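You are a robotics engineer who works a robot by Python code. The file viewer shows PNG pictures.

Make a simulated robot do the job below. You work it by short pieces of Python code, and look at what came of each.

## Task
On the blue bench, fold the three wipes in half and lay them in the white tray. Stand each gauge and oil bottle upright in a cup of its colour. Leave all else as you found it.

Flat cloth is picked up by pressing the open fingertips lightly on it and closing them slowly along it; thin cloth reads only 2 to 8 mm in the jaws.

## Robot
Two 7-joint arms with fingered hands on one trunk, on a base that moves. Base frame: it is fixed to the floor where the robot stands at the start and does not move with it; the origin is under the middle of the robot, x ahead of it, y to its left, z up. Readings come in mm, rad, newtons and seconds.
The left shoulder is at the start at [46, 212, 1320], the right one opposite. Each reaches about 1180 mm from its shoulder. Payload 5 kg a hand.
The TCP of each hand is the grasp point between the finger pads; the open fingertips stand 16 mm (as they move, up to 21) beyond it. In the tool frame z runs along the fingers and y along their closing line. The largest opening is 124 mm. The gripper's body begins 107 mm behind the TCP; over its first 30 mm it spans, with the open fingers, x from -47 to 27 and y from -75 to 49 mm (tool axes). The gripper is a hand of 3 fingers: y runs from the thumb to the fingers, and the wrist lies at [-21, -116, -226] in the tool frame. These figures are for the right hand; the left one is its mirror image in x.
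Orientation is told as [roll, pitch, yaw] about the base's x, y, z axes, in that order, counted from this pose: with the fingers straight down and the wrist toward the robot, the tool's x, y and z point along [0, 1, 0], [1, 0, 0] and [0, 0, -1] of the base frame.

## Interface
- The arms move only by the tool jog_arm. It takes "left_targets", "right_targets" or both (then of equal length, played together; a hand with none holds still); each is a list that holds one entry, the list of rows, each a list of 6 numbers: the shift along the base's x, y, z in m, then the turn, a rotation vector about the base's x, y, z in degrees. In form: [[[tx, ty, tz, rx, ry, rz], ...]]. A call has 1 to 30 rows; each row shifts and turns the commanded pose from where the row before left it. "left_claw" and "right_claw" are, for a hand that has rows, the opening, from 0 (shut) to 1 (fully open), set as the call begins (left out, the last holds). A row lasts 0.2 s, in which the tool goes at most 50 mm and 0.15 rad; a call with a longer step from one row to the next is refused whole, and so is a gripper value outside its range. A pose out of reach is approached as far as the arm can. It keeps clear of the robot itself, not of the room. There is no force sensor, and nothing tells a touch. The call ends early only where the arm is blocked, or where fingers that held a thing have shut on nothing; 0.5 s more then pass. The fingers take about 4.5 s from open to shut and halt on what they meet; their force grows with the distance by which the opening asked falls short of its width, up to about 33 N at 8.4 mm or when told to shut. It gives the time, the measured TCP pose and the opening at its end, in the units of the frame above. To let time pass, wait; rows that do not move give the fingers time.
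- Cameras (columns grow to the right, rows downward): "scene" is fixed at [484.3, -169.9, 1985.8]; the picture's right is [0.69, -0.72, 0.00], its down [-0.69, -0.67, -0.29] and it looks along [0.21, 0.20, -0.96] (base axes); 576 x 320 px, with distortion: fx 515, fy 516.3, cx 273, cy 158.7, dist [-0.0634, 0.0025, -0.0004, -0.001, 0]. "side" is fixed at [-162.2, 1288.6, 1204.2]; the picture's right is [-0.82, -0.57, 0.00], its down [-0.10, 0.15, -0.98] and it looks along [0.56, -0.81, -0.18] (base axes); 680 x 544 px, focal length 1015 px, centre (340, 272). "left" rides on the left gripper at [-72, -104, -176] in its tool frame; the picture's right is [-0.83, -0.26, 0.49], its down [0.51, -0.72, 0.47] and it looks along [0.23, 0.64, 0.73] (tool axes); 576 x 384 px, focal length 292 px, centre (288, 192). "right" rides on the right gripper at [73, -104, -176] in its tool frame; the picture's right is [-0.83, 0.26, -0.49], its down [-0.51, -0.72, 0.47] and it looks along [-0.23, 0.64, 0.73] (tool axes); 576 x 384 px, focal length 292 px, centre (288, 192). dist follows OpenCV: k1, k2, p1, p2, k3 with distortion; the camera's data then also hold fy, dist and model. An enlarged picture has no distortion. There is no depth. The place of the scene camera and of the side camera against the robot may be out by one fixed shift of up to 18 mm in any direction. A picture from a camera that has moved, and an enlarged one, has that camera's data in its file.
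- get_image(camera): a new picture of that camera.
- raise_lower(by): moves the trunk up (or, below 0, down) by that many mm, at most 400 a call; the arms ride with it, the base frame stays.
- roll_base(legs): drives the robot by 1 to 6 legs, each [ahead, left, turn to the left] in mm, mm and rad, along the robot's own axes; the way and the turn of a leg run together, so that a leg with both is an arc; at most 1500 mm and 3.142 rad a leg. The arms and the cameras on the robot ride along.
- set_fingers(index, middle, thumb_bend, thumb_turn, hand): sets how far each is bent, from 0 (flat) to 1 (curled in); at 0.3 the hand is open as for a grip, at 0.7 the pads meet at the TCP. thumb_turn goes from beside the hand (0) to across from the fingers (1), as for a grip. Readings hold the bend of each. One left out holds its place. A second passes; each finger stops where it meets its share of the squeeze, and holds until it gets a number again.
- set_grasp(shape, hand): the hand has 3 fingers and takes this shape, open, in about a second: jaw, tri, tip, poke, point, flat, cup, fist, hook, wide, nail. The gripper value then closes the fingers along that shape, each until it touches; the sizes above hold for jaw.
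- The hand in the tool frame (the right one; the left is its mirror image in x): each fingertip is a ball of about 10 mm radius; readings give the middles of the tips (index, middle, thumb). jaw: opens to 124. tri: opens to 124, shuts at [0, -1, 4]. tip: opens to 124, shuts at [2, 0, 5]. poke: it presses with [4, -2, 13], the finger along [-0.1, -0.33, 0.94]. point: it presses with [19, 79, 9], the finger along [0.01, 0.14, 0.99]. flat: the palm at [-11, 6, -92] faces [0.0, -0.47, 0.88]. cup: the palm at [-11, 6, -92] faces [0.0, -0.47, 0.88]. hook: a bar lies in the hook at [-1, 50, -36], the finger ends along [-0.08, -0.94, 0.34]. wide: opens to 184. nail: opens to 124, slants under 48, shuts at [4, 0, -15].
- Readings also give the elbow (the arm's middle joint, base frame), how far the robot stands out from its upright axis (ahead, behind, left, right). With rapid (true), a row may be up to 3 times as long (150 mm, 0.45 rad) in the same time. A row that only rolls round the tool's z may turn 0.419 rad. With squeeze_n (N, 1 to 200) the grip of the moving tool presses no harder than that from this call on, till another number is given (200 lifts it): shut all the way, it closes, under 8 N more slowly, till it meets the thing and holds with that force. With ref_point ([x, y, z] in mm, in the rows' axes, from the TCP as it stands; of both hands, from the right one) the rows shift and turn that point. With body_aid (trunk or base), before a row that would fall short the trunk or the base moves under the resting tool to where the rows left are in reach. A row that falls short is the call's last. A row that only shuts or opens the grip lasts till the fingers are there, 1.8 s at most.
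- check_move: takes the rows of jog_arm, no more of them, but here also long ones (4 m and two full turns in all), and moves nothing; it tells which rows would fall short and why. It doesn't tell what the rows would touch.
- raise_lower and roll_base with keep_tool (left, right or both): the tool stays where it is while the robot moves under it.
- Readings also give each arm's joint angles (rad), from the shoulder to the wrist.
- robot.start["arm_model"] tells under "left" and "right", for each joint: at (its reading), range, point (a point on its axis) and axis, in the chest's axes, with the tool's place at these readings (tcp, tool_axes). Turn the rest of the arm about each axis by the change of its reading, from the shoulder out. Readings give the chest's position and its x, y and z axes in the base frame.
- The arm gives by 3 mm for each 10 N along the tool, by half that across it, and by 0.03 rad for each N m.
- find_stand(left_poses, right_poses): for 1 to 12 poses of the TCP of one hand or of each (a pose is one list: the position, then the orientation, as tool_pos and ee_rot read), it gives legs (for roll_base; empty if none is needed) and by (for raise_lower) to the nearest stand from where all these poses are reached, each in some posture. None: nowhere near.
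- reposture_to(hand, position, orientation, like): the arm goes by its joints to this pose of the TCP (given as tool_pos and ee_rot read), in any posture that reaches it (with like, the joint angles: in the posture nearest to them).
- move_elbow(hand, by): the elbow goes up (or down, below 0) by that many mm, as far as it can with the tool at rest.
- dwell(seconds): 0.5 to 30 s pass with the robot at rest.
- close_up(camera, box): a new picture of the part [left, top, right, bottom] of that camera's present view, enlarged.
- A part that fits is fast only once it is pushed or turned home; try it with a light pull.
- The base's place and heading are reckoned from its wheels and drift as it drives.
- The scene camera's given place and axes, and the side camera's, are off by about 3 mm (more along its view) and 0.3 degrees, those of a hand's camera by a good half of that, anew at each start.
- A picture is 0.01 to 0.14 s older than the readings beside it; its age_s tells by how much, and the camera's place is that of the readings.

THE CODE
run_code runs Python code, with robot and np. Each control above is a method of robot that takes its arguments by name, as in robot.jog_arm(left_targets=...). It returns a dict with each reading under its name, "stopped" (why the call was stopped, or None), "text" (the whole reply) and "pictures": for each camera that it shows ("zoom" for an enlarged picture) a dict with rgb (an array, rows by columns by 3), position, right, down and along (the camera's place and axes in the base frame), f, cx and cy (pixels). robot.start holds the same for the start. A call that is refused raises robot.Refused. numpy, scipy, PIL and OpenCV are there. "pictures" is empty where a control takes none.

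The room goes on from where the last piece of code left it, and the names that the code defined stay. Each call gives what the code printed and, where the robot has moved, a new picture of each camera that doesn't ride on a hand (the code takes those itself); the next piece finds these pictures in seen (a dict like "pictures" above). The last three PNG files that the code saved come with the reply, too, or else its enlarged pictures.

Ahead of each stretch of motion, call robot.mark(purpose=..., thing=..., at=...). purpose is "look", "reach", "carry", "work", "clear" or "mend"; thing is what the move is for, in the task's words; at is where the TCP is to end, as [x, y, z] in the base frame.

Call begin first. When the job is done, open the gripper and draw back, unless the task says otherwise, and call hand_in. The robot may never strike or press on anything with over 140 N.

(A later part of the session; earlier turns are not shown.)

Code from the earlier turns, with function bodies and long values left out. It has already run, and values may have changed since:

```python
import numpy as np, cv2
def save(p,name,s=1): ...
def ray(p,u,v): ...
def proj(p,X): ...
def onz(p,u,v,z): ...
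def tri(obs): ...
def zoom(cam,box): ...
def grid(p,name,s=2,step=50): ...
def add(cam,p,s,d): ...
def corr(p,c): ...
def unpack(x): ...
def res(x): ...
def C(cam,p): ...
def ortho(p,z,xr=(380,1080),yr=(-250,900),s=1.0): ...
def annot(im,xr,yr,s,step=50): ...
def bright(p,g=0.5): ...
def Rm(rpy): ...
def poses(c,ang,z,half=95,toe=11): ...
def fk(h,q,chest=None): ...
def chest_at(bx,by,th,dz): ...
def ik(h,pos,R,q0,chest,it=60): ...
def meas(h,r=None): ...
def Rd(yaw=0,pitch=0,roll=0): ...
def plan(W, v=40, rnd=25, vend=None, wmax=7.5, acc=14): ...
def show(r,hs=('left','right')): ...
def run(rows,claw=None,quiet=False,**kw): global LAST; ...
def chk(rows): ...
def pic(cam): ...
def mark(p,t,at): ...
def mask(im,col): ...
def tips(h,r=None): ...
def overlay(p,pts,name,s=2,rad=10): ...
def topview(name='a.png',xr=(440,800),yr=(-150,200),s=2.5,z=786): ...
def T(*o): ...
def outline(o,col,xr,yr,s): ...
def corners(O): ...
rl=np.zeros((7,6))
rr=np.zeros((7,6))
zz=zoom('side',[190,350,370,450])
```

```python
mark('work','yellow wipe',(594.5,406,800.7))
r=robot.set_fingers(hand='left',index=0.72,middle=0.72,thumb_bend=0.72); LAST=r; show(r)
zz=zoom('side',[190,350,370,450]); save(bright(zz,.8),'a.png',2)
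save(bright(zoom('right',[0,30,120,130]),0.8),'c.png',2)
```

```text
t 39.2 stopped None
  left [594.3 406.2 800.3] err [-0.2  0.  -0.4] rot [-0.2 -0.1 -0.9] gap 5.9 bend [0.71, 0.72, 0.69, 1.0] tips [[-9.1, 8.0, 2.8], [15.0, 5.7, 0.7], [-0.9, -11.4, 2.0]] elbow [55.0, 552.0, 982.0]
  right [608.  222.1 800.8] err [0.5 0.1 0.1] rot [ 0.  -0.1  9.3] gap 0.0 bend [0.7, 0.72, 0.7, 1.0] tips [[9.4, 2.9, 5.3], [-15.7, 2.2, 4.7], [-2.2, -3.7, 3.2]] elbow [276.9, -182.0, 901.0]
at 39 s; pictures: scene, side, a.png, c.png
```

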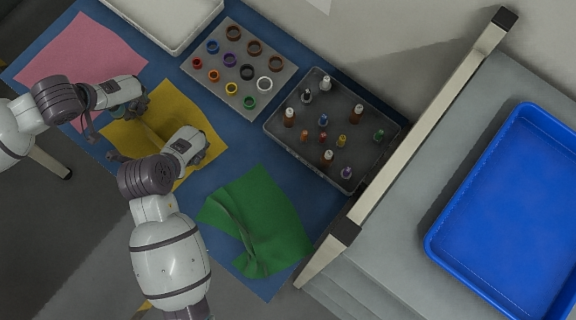

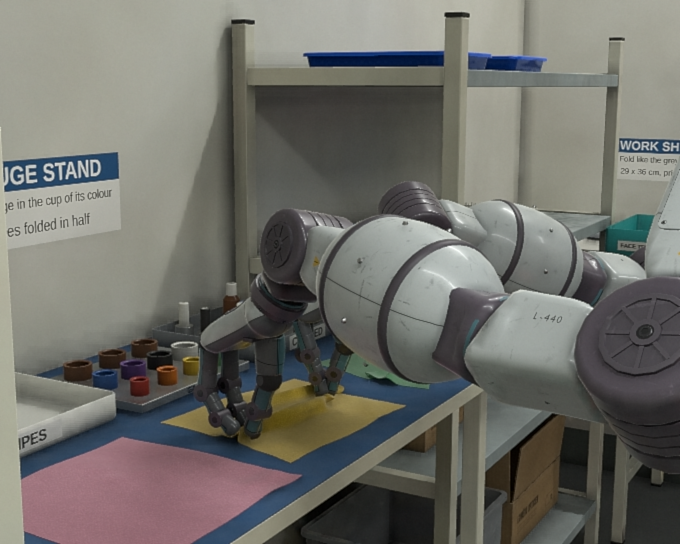

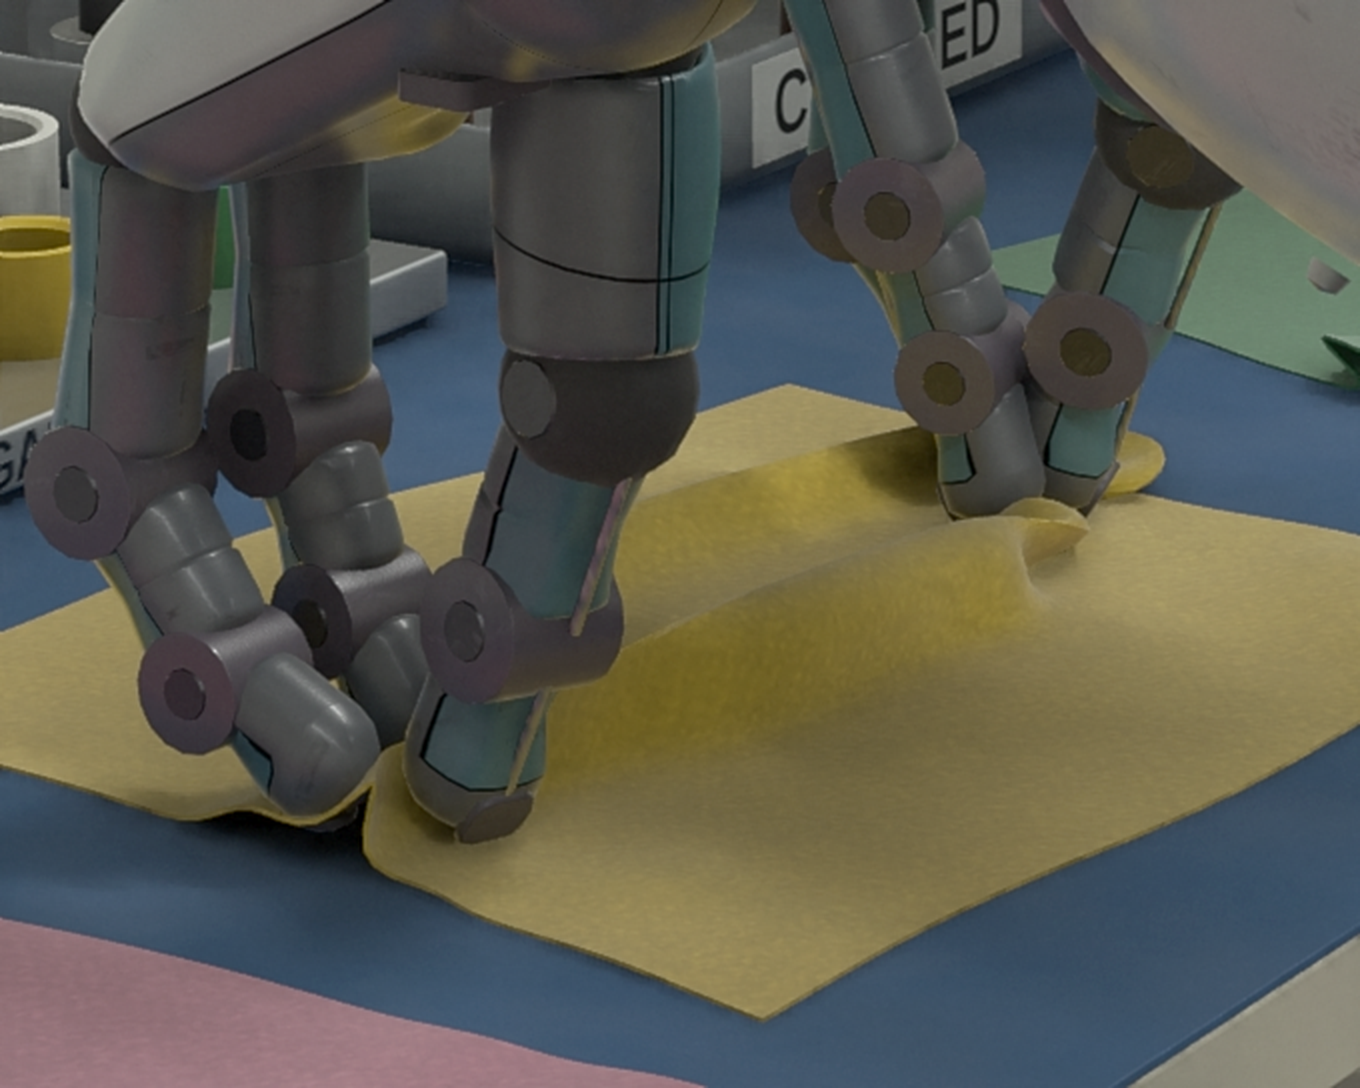

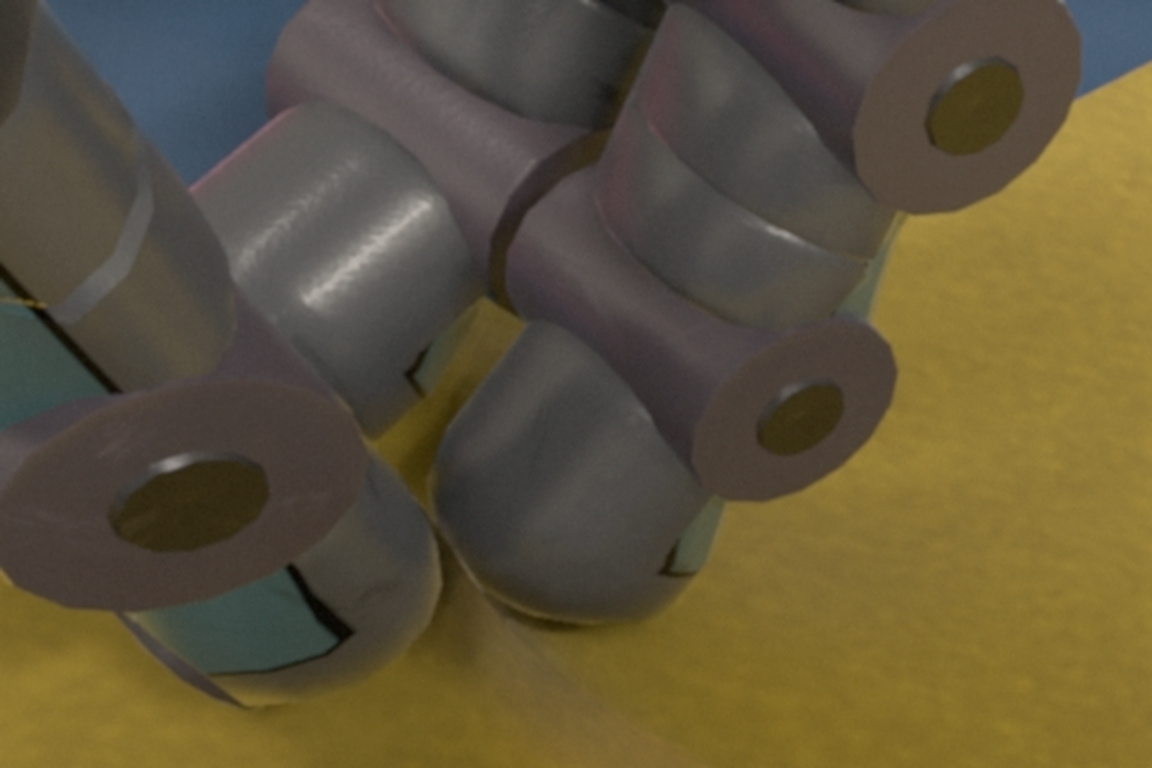

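```python
mark('work','yellow wipe',(608,222,822))
try: run(plan({'left':[((594.5,406,822),None)],'right':[((607.5,222,822),None)]},v=8,acc=4))
except RuntimeError: pass
zz=zoom('side',[190,340,380,460]); save(bright(zz,.8),'a.png',2)
save(bright(zoom('left',[270,40,576,330]),0.8),'b.png',2)
save(bright(zoom('right',[0,30,320,330]),0.8),'c.png',2)
```

```text
t 40.5 stopped None
  left [594.6 406.6 822.1] err [0.1 0.6 0.1] rot [-0.2 -0.1 -0.9] gap 5.8 bend [0.71, 0.72, 0.69, 1.0] tips [[-9.1, 8.0, 2.8], [15.0, 5.7, 0.7], [-0.9, -11.4, 2.0]] elbow [58.8, 558.1, 989.0]
  right [607.9 221.5 822. ] err [ 0.4 -0.5  0. ] rot [ 0.  -0.1  9.3] gap 0.0 bend [0.7, 0.71, 0.7, 1.0] tips [[8.2, 5.0, 5.0], [-15.4, 4.4, 3.6], [-2.0, -5.0, 3.5]] elbow [281.7, -179.1, 904.1]
at 41 s; pictures: scene, side, a.png, b.png, c.png
```

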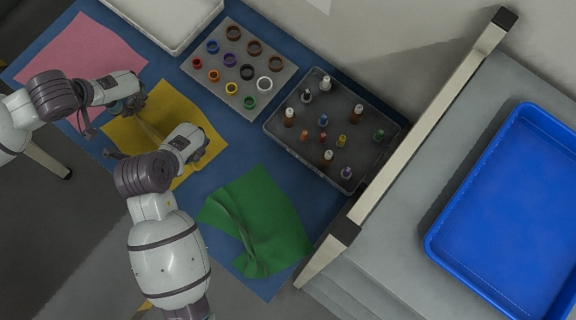

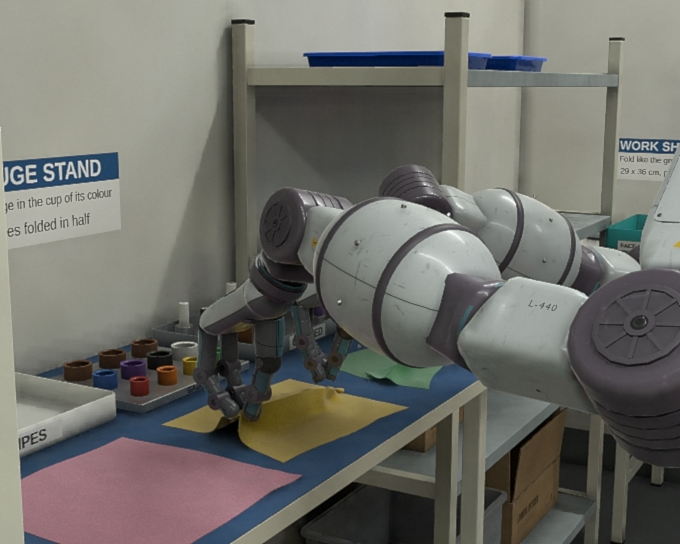

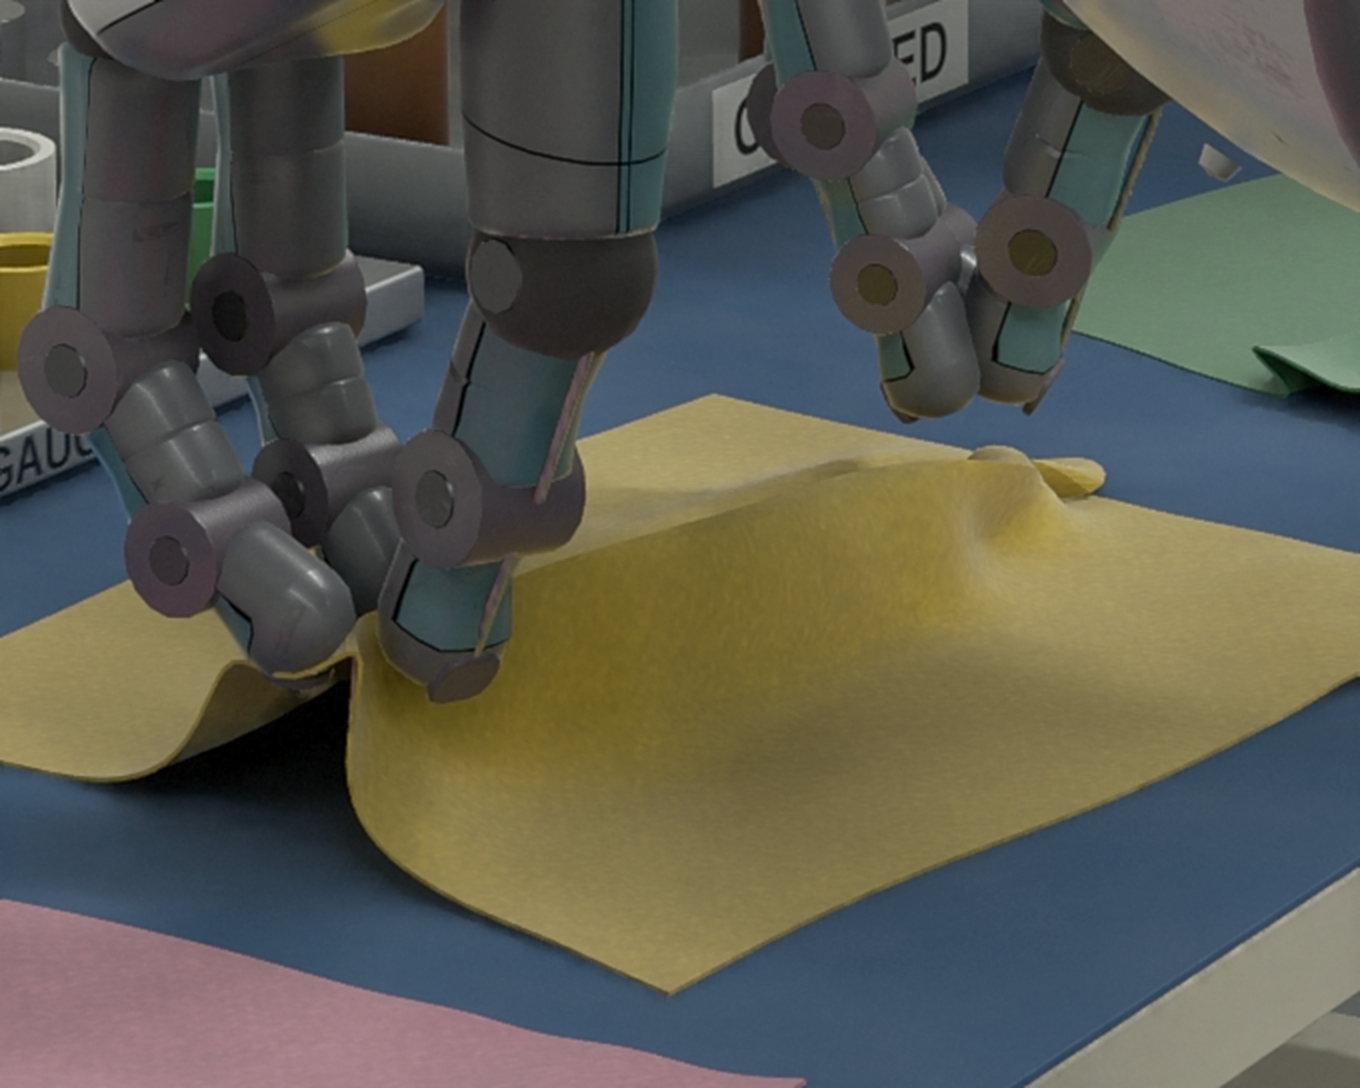

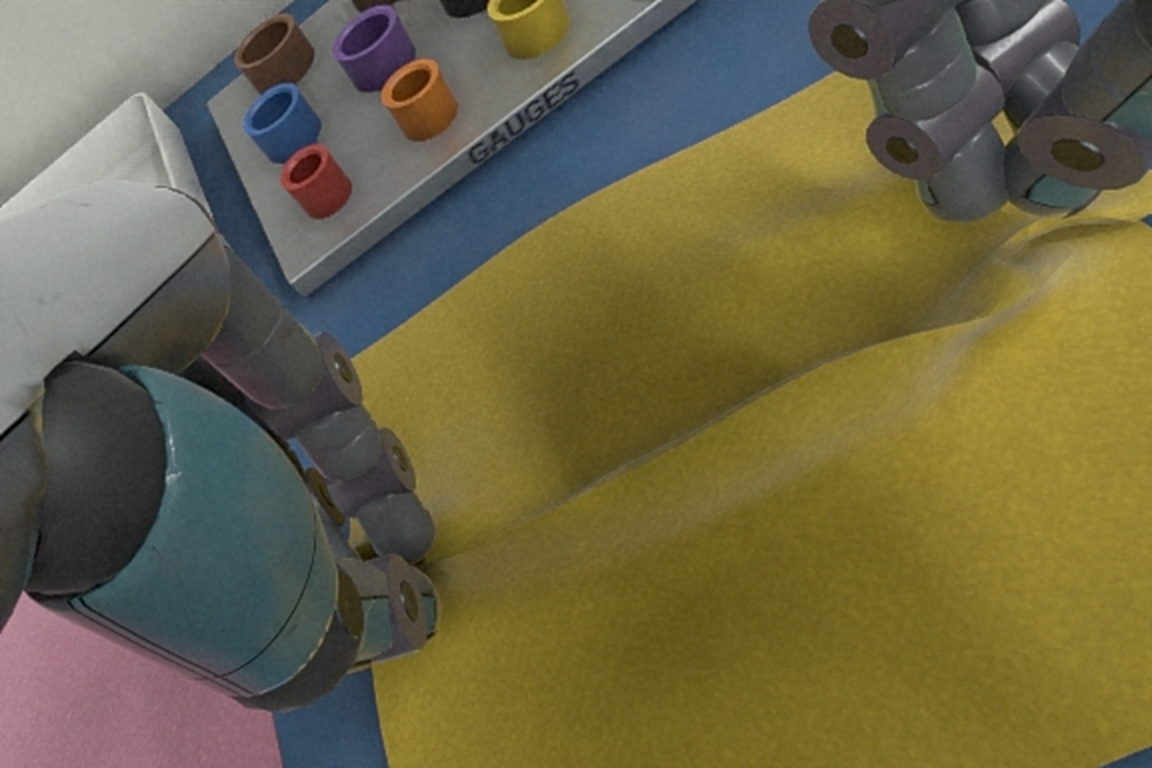

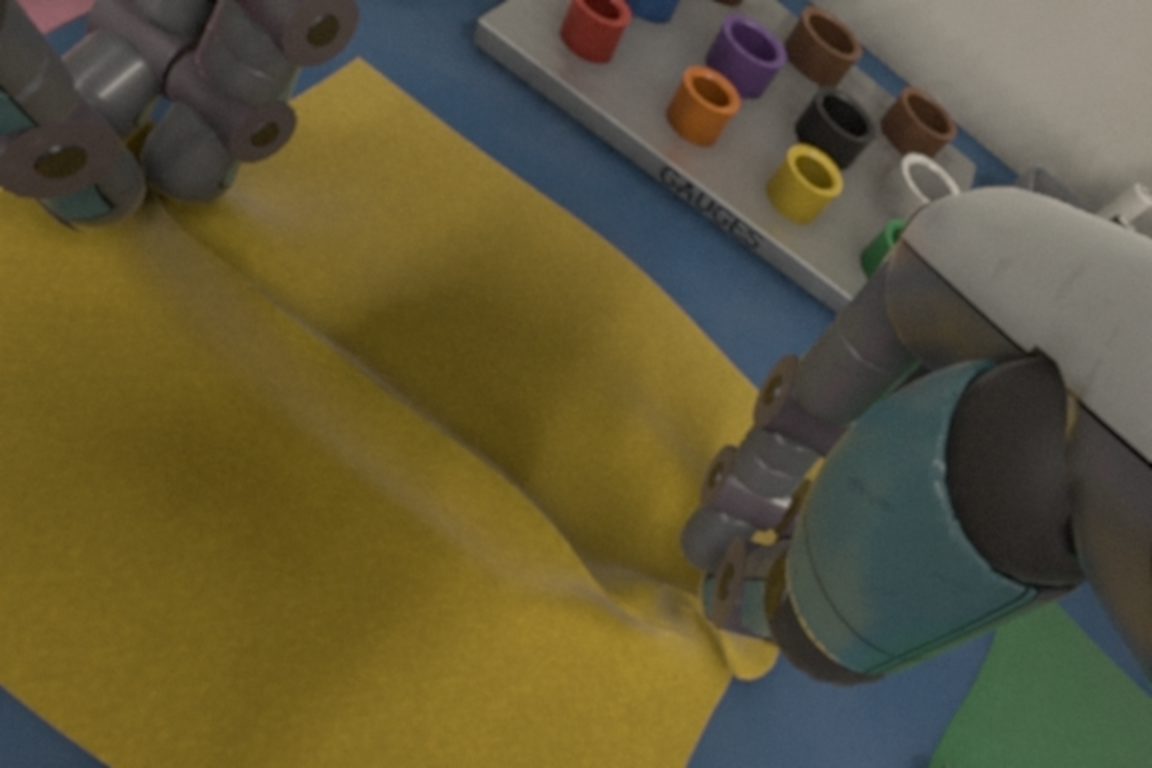

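```python
zd=zoom('side',[270,365,410,425]); zl=zoom('left',[440,80,576,190]); zr=zoom('right',[120,200,270,330])
save(bright(zd,0.9),'a.png',2); save(bright(zl,0.9),'b.png',2)
o=topview('c.png',xr=(460,740),yr=(150,470),s=3)
```

```text
at 41 s; pictures: a.png, b.png, c.png
```

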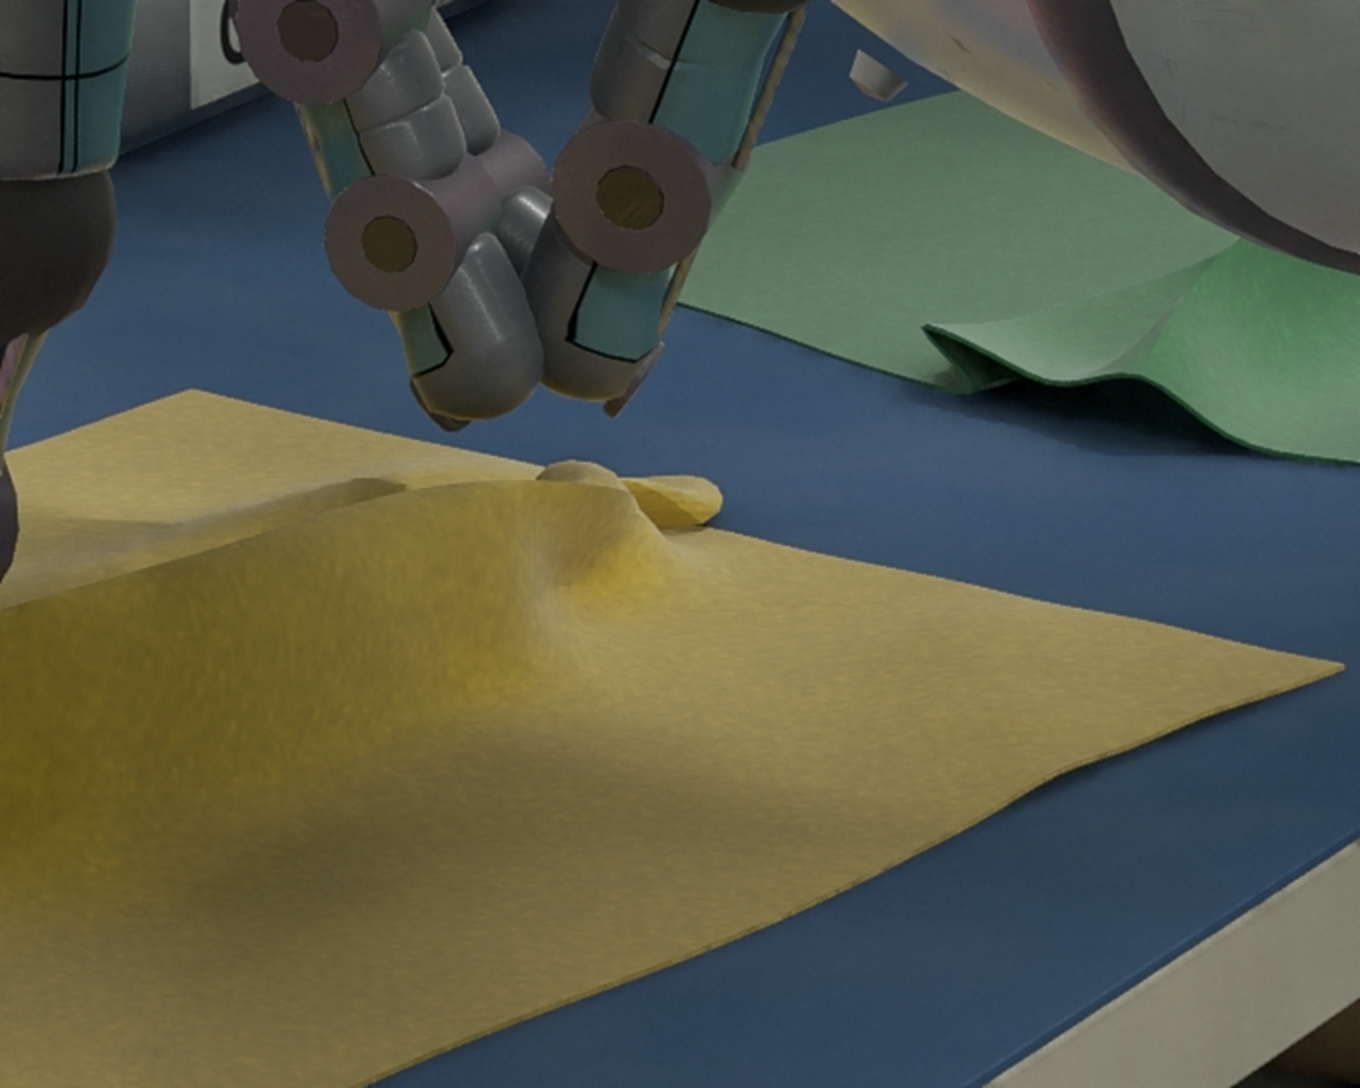

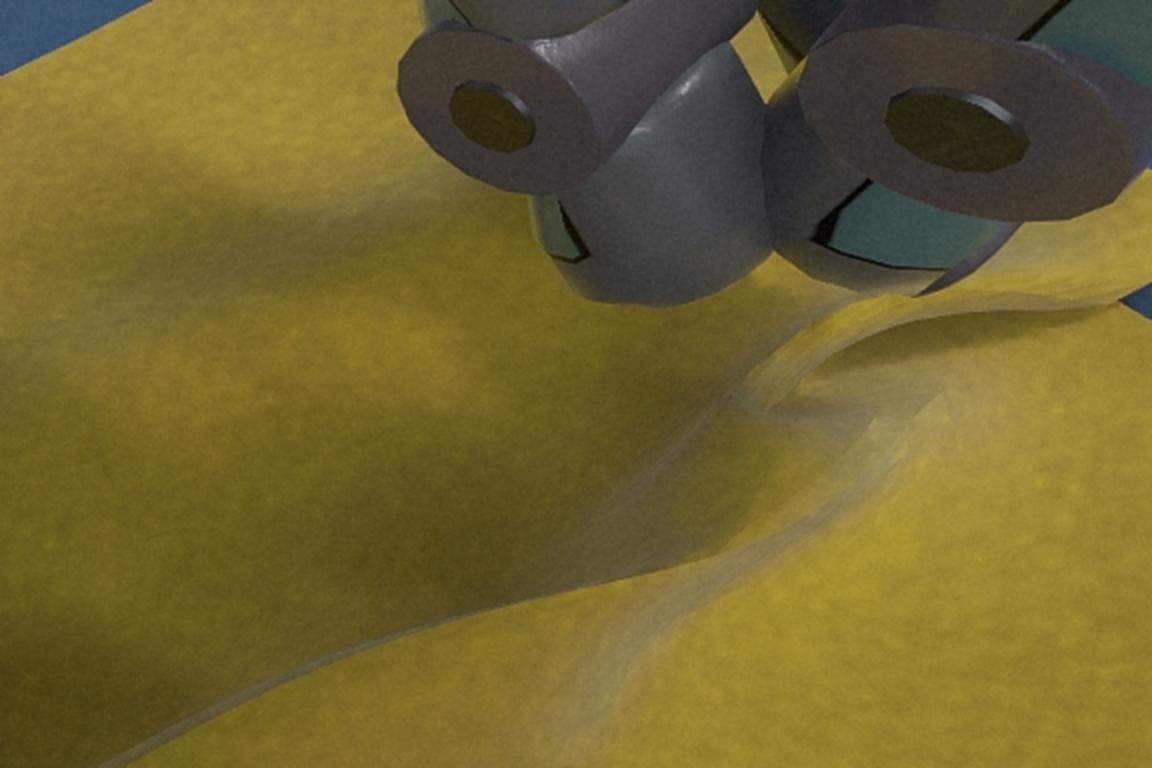

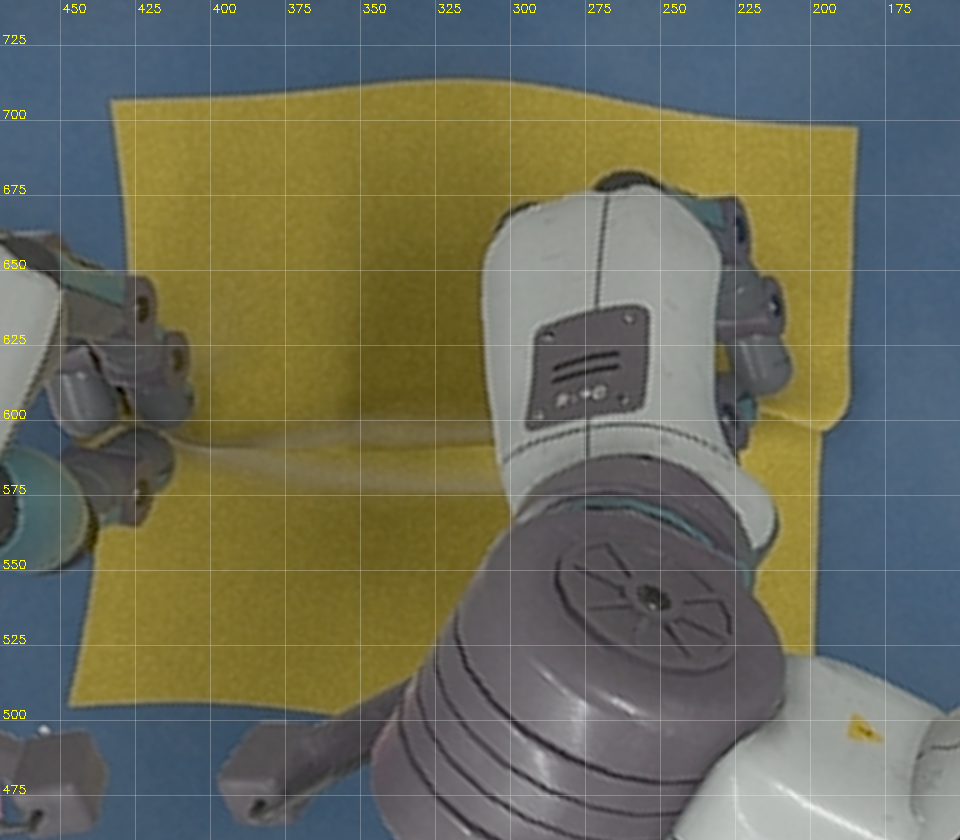

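```python
qd=C('side',zd)
nr=onz(qd,1345/2,665/2,786); fr=onz(qd,193/2,389/2,786); print(nr,fr,np.linalg.norm(nr-fr))
mark('mend','yellow wipe',(611,219,799.7))
rw=plan({'right':[((611,219,818),Rd(6)),((611,219,799.7),None)]},v=6,vend=3,acc=4,rnd=6)['right']
run({'right':np.r_[np.zeros((2,6)),rw]},claw=0.19)
gap=23+250-np.linalg.norm(nr-fr); print('spread to',gap)
run({'right':np.zeros((8,6))},claw=gap/124)
zz=zoom('side',[230,350,420,470]); save(bright(zz,.8),'a.png',2)
save(bright(zoom('left',[270,40,576,330]),0.8),'b.png',2)
o=topview('c.png',xr=(460,740),yr=(150,470),s=3)
```

```text
[492.41 200.17 786.  ] [697.71 185.39 786.  ] 205.8283312708846
t 43.5 stopped None
  right [611.6 219.4 801.6] err [0.6 0.4 1.9] rot [ 0.1 -0.3  6.2] gap 22.7 bend [0.62, 0.62, 0.62, 1.0] tips [[7.5, 21.8, 4.8], [-15.7, 21.2, 4.8], [0.5, -23.1, 4.2]] elbow [277.0, -178.0, 901.0]
spread to 67.1716687291154
t 46.8 stopped None
  right [611.1 220.  801.1] err [0.1 1.  1.4] rot [ 0.  -0.4  6.3] gap 71.2 bend [0.46, 0.47, 0.48, 1.0] tips [[8.0, 47.4, 5.0], [-17.2, 45.9, 5.6], [-0.5, -45.6, 4.6]] elbow [276.1, -178.1, 901.2]
at 47 s; pictures: scene, side, a.png, b.png, c.png
```

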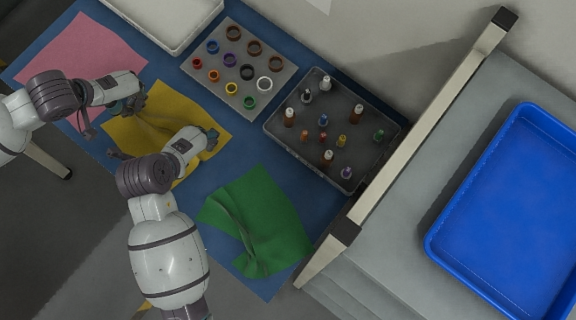

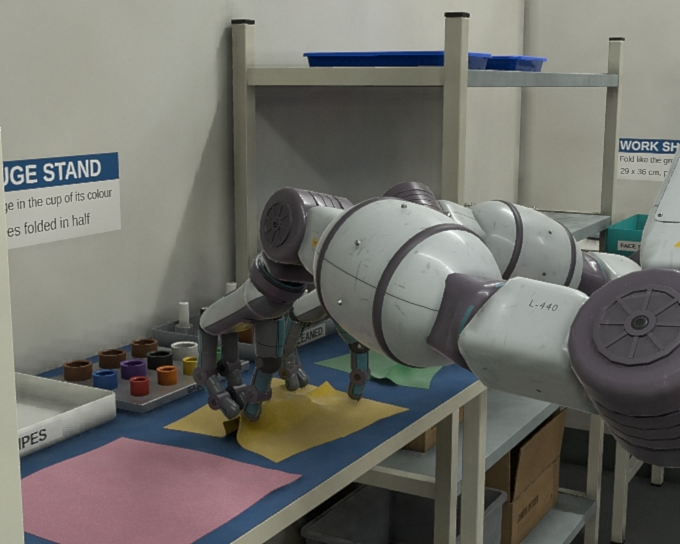

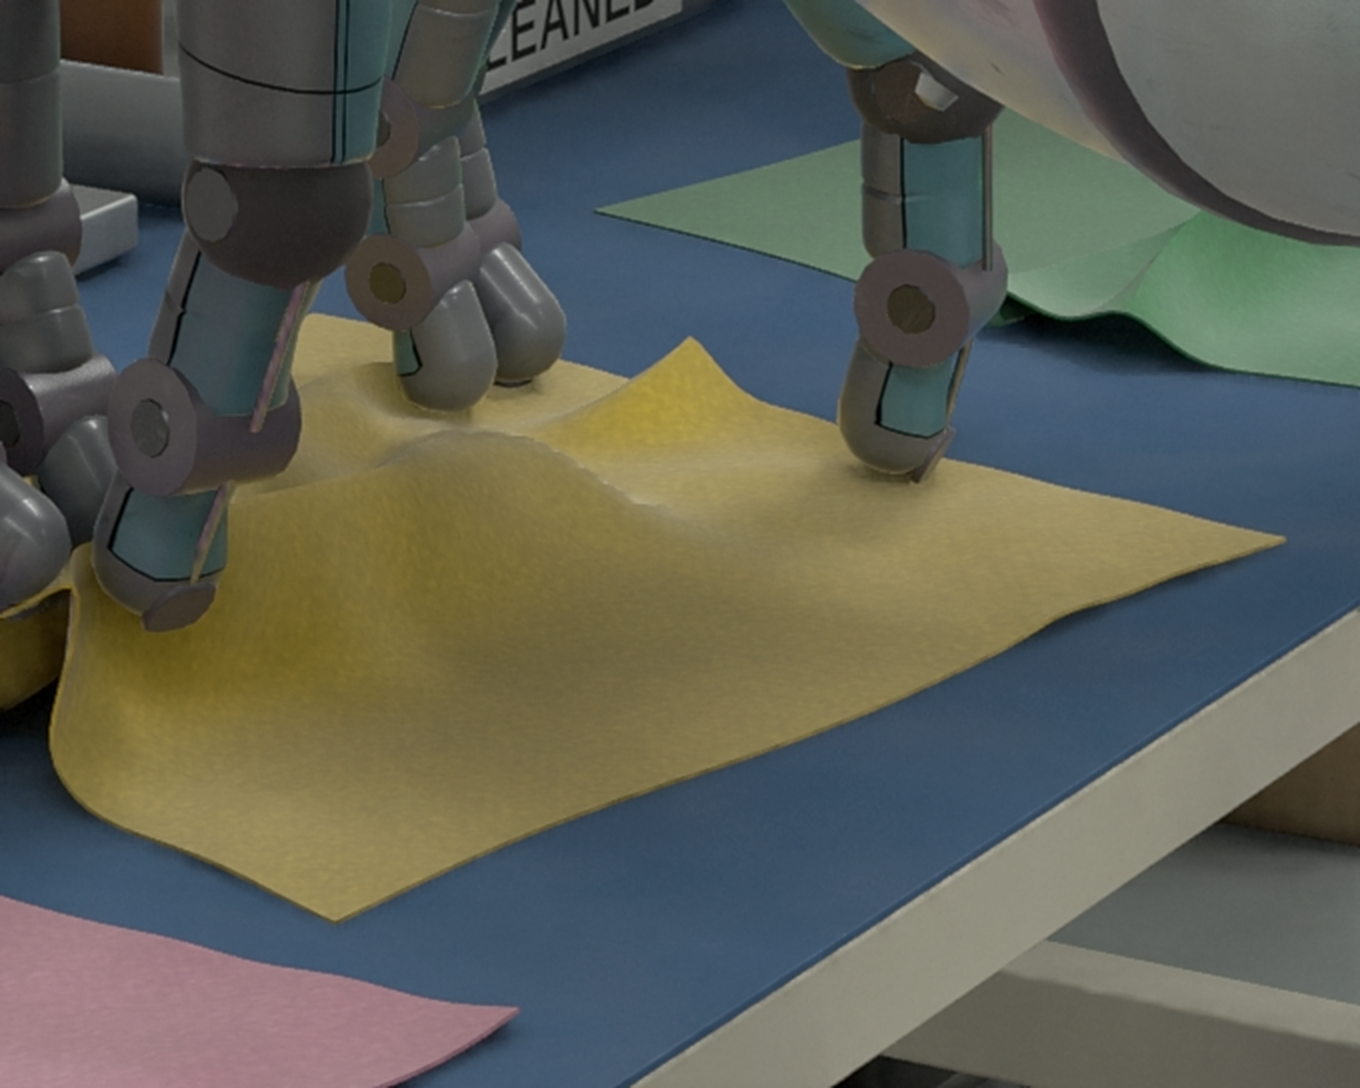

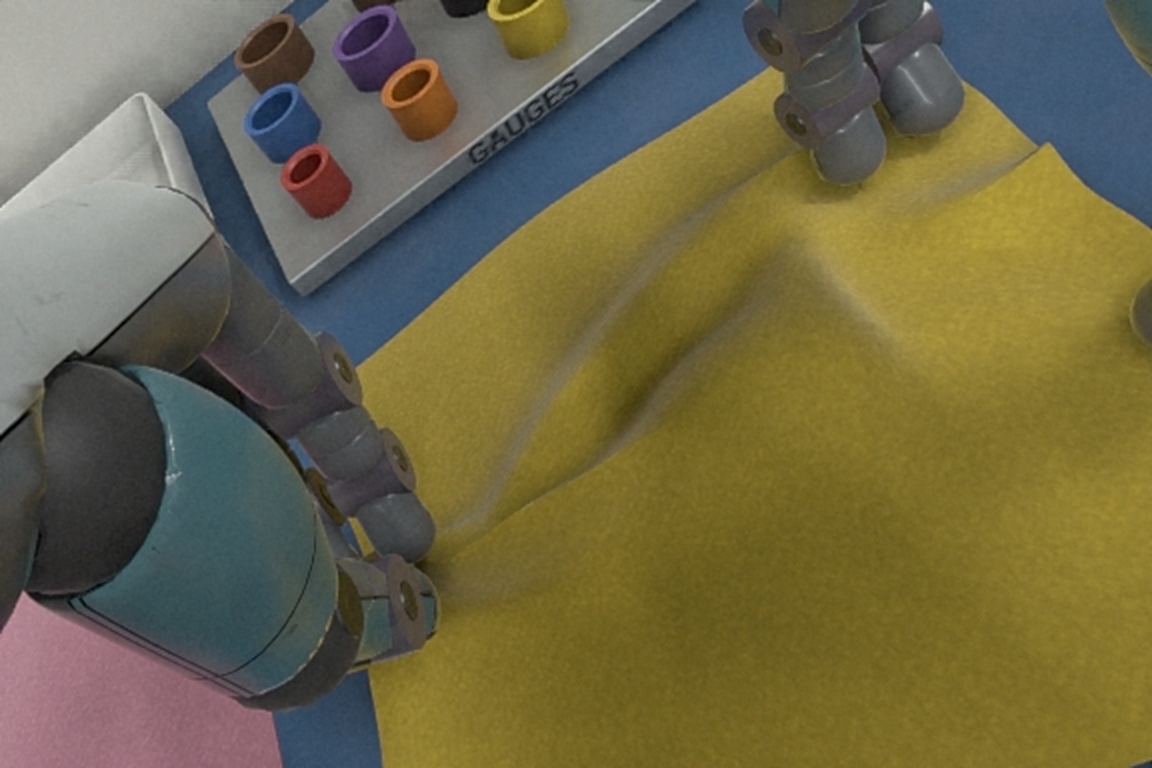

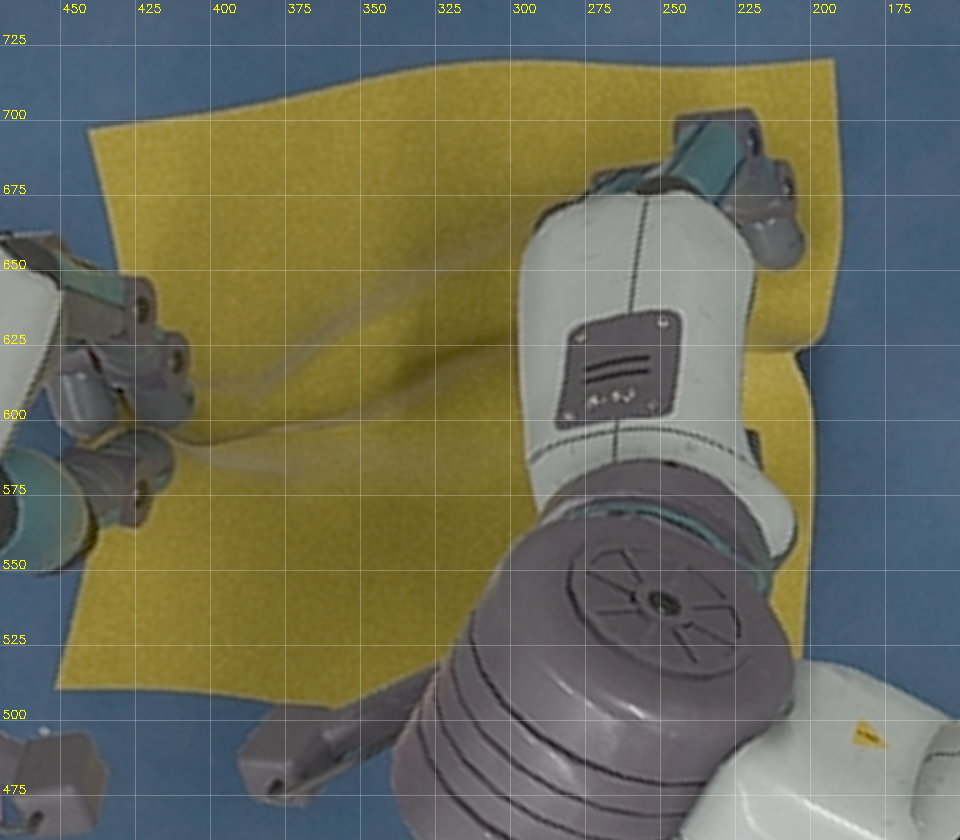

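```python
mark('mend','yellow wipe',(611,219,799.7))
run({'right':np.zeros((7,6))},claw=112/124)
zz=zoom('side',[230,350,420,470]); save(bright(zz,.8),'a.png',2)
save(bright(zoom('left',[270,40,576,330]),0.8),'b.png',2)
o=topview('c.png',xr=(460,760),yr=(150,470),s=3)
```

```text
t 49.3 stopped None
  right [611.8 219.7 800.8] err [0.8 0.7 1.1] rot [ 0.  -0.5  6.3] gap 108.3 bend [0.35, 0.34, 0.35, 0.98] tips [[8.9, 63.2, 4.9], [-15.4, 65.8, 3.8], [0.0, -64.4, 4.3]] elbow [277.0, -178.0, 901.1]
at 49 s; pictures: scene, side, a.png, b.png, c.png
```

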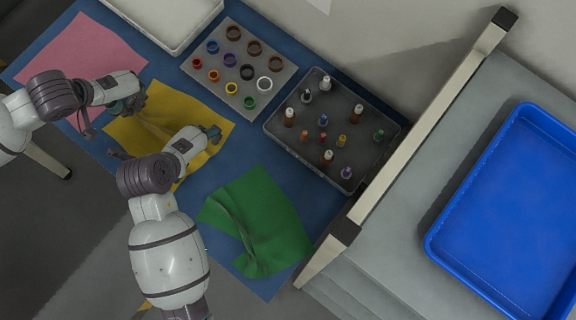

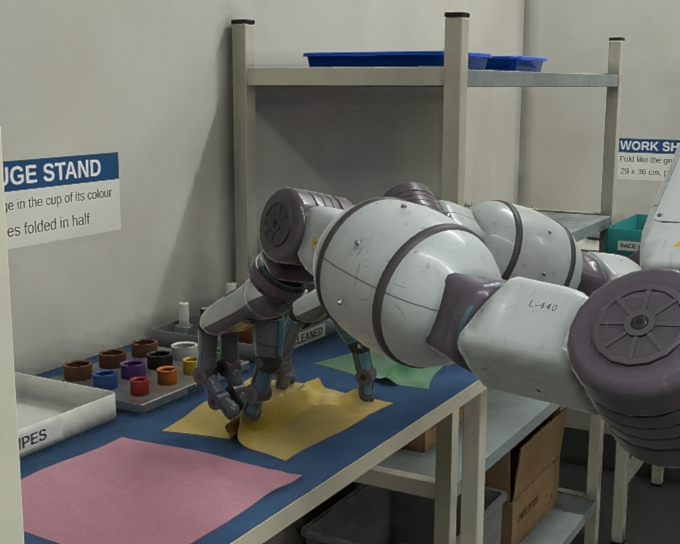

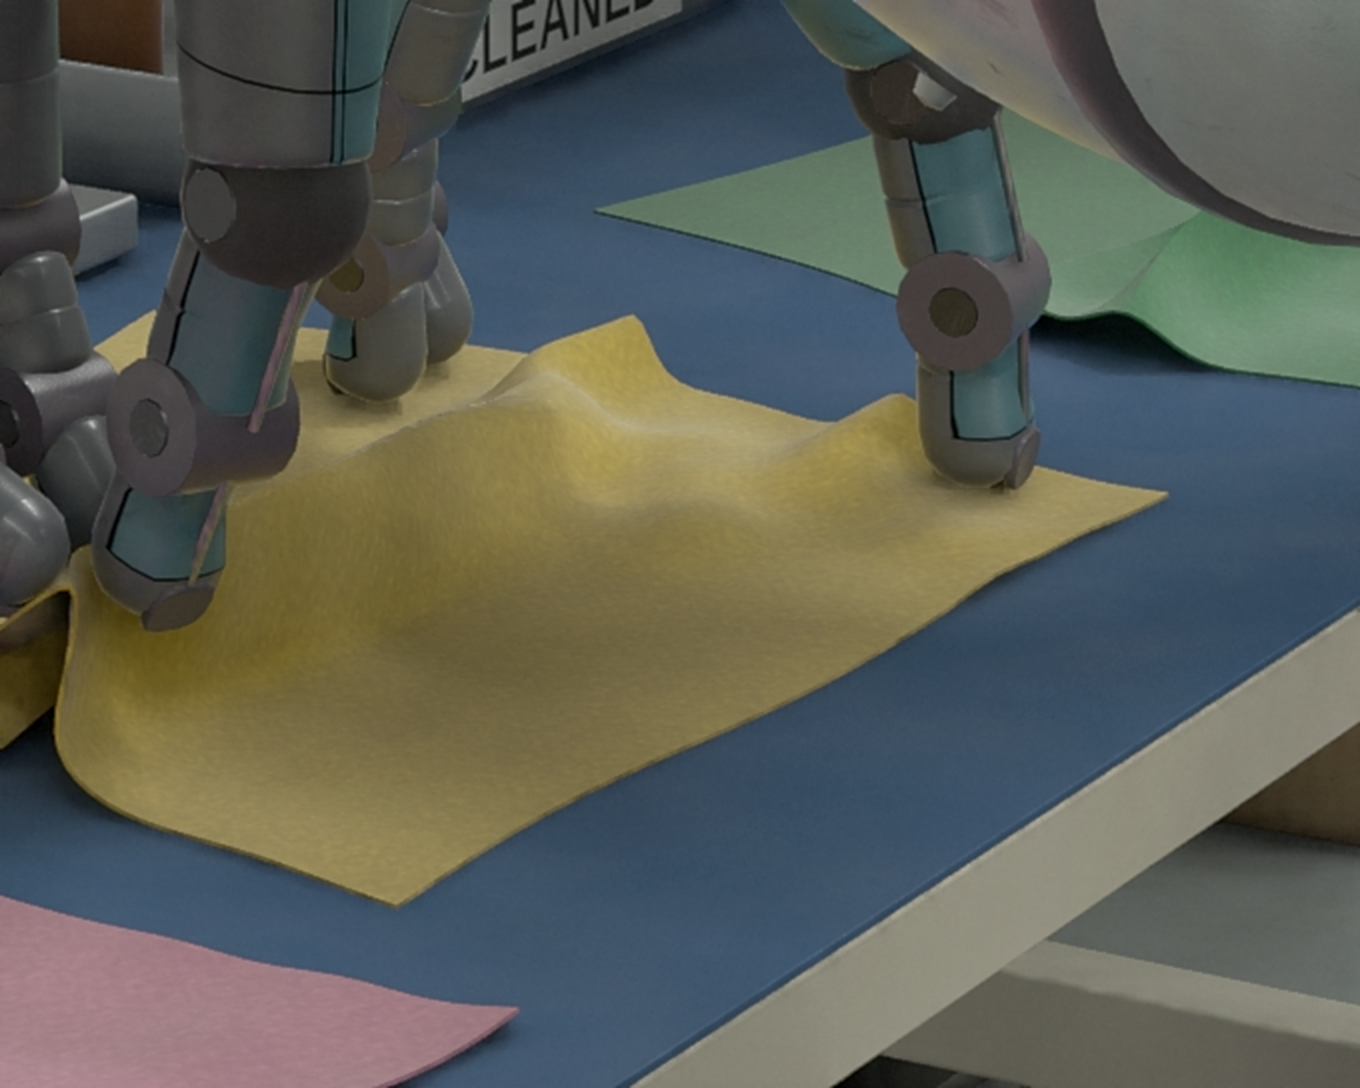

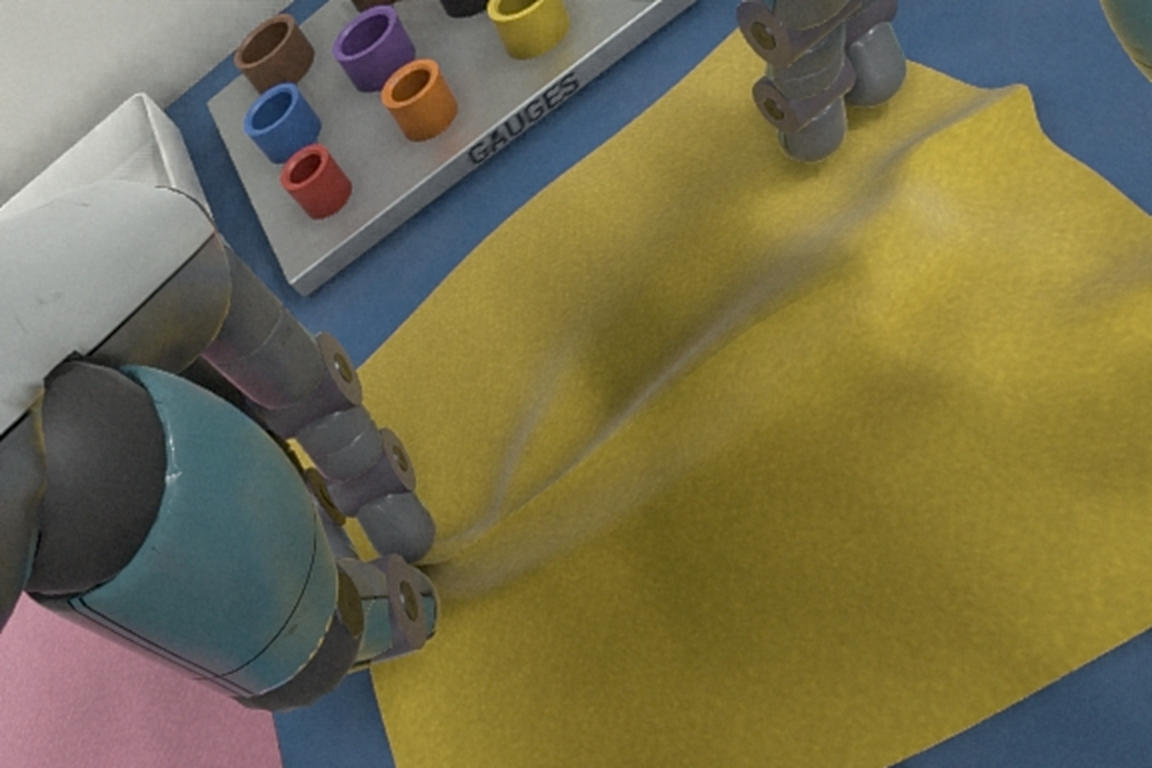

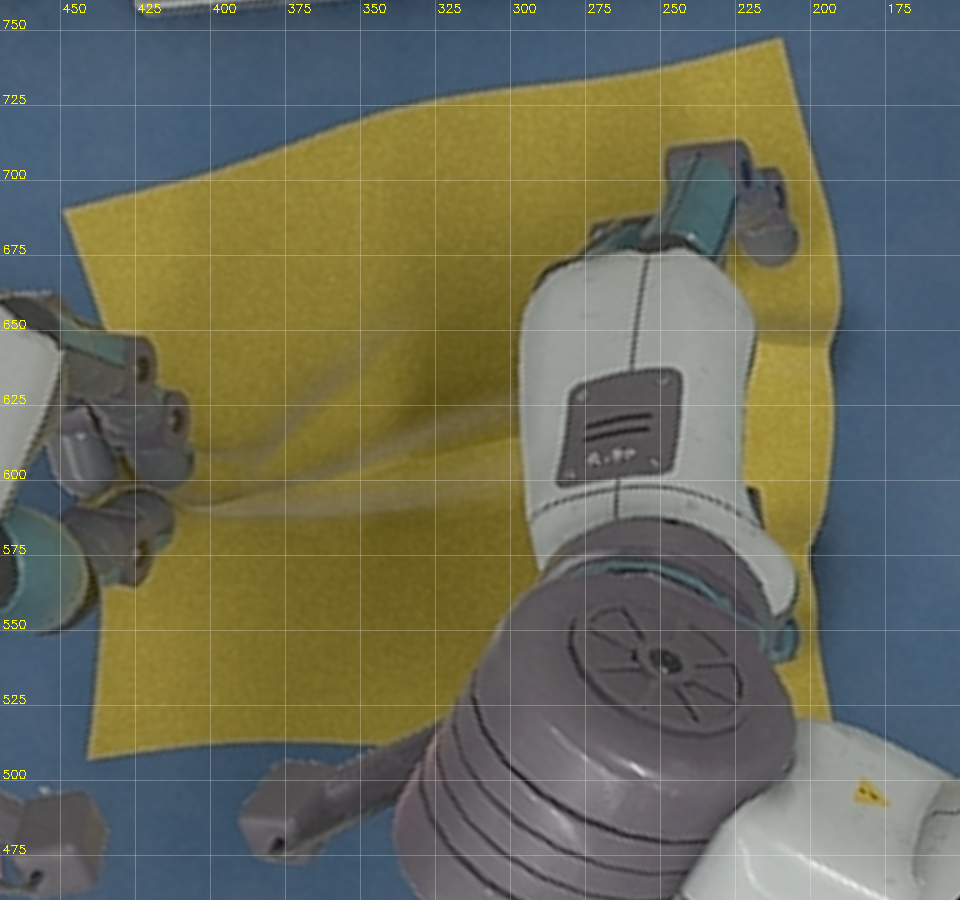

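```python
mark('mend','yellow wipe',(629,224,826))
rw=plan({'right':[((612,219,824),None),((629,224,826),Rd(9))]},v=8,acc=5,rnd=8)['right']
run({'right':rw[:3]},quiet=True)
run({'right':np.r_[rw[3:],np.zeros((8,6))]},claw=0.31)
zd=zoom('side',[260,345,400,425]); overlay(C('side',zd),list(tips('right')),'a.png',2)
save(bright(zoom('left',[270,40,576,330]),0.8),'b.png',2)
o=topview('c.png',xr=(460,760),yr=(150,470),s=3)
```

```text
t 52.6 stopped None
  right [629.2 224.  826.2] err [0.2 0.  0.2] rot [-0.1 -0.1  9. ] gap 38.7 bend [0.58, 0.58, 0.57, 1.0] tips [[7.6, 29.3, 4.8], [-16.2, 29.0, 4.5], [0.4, -29.6, 3.1]] elbow [295.1, -172.0, 912.1]
at 53 s; pictures: scene, side, a.png, b.png, c.png
```

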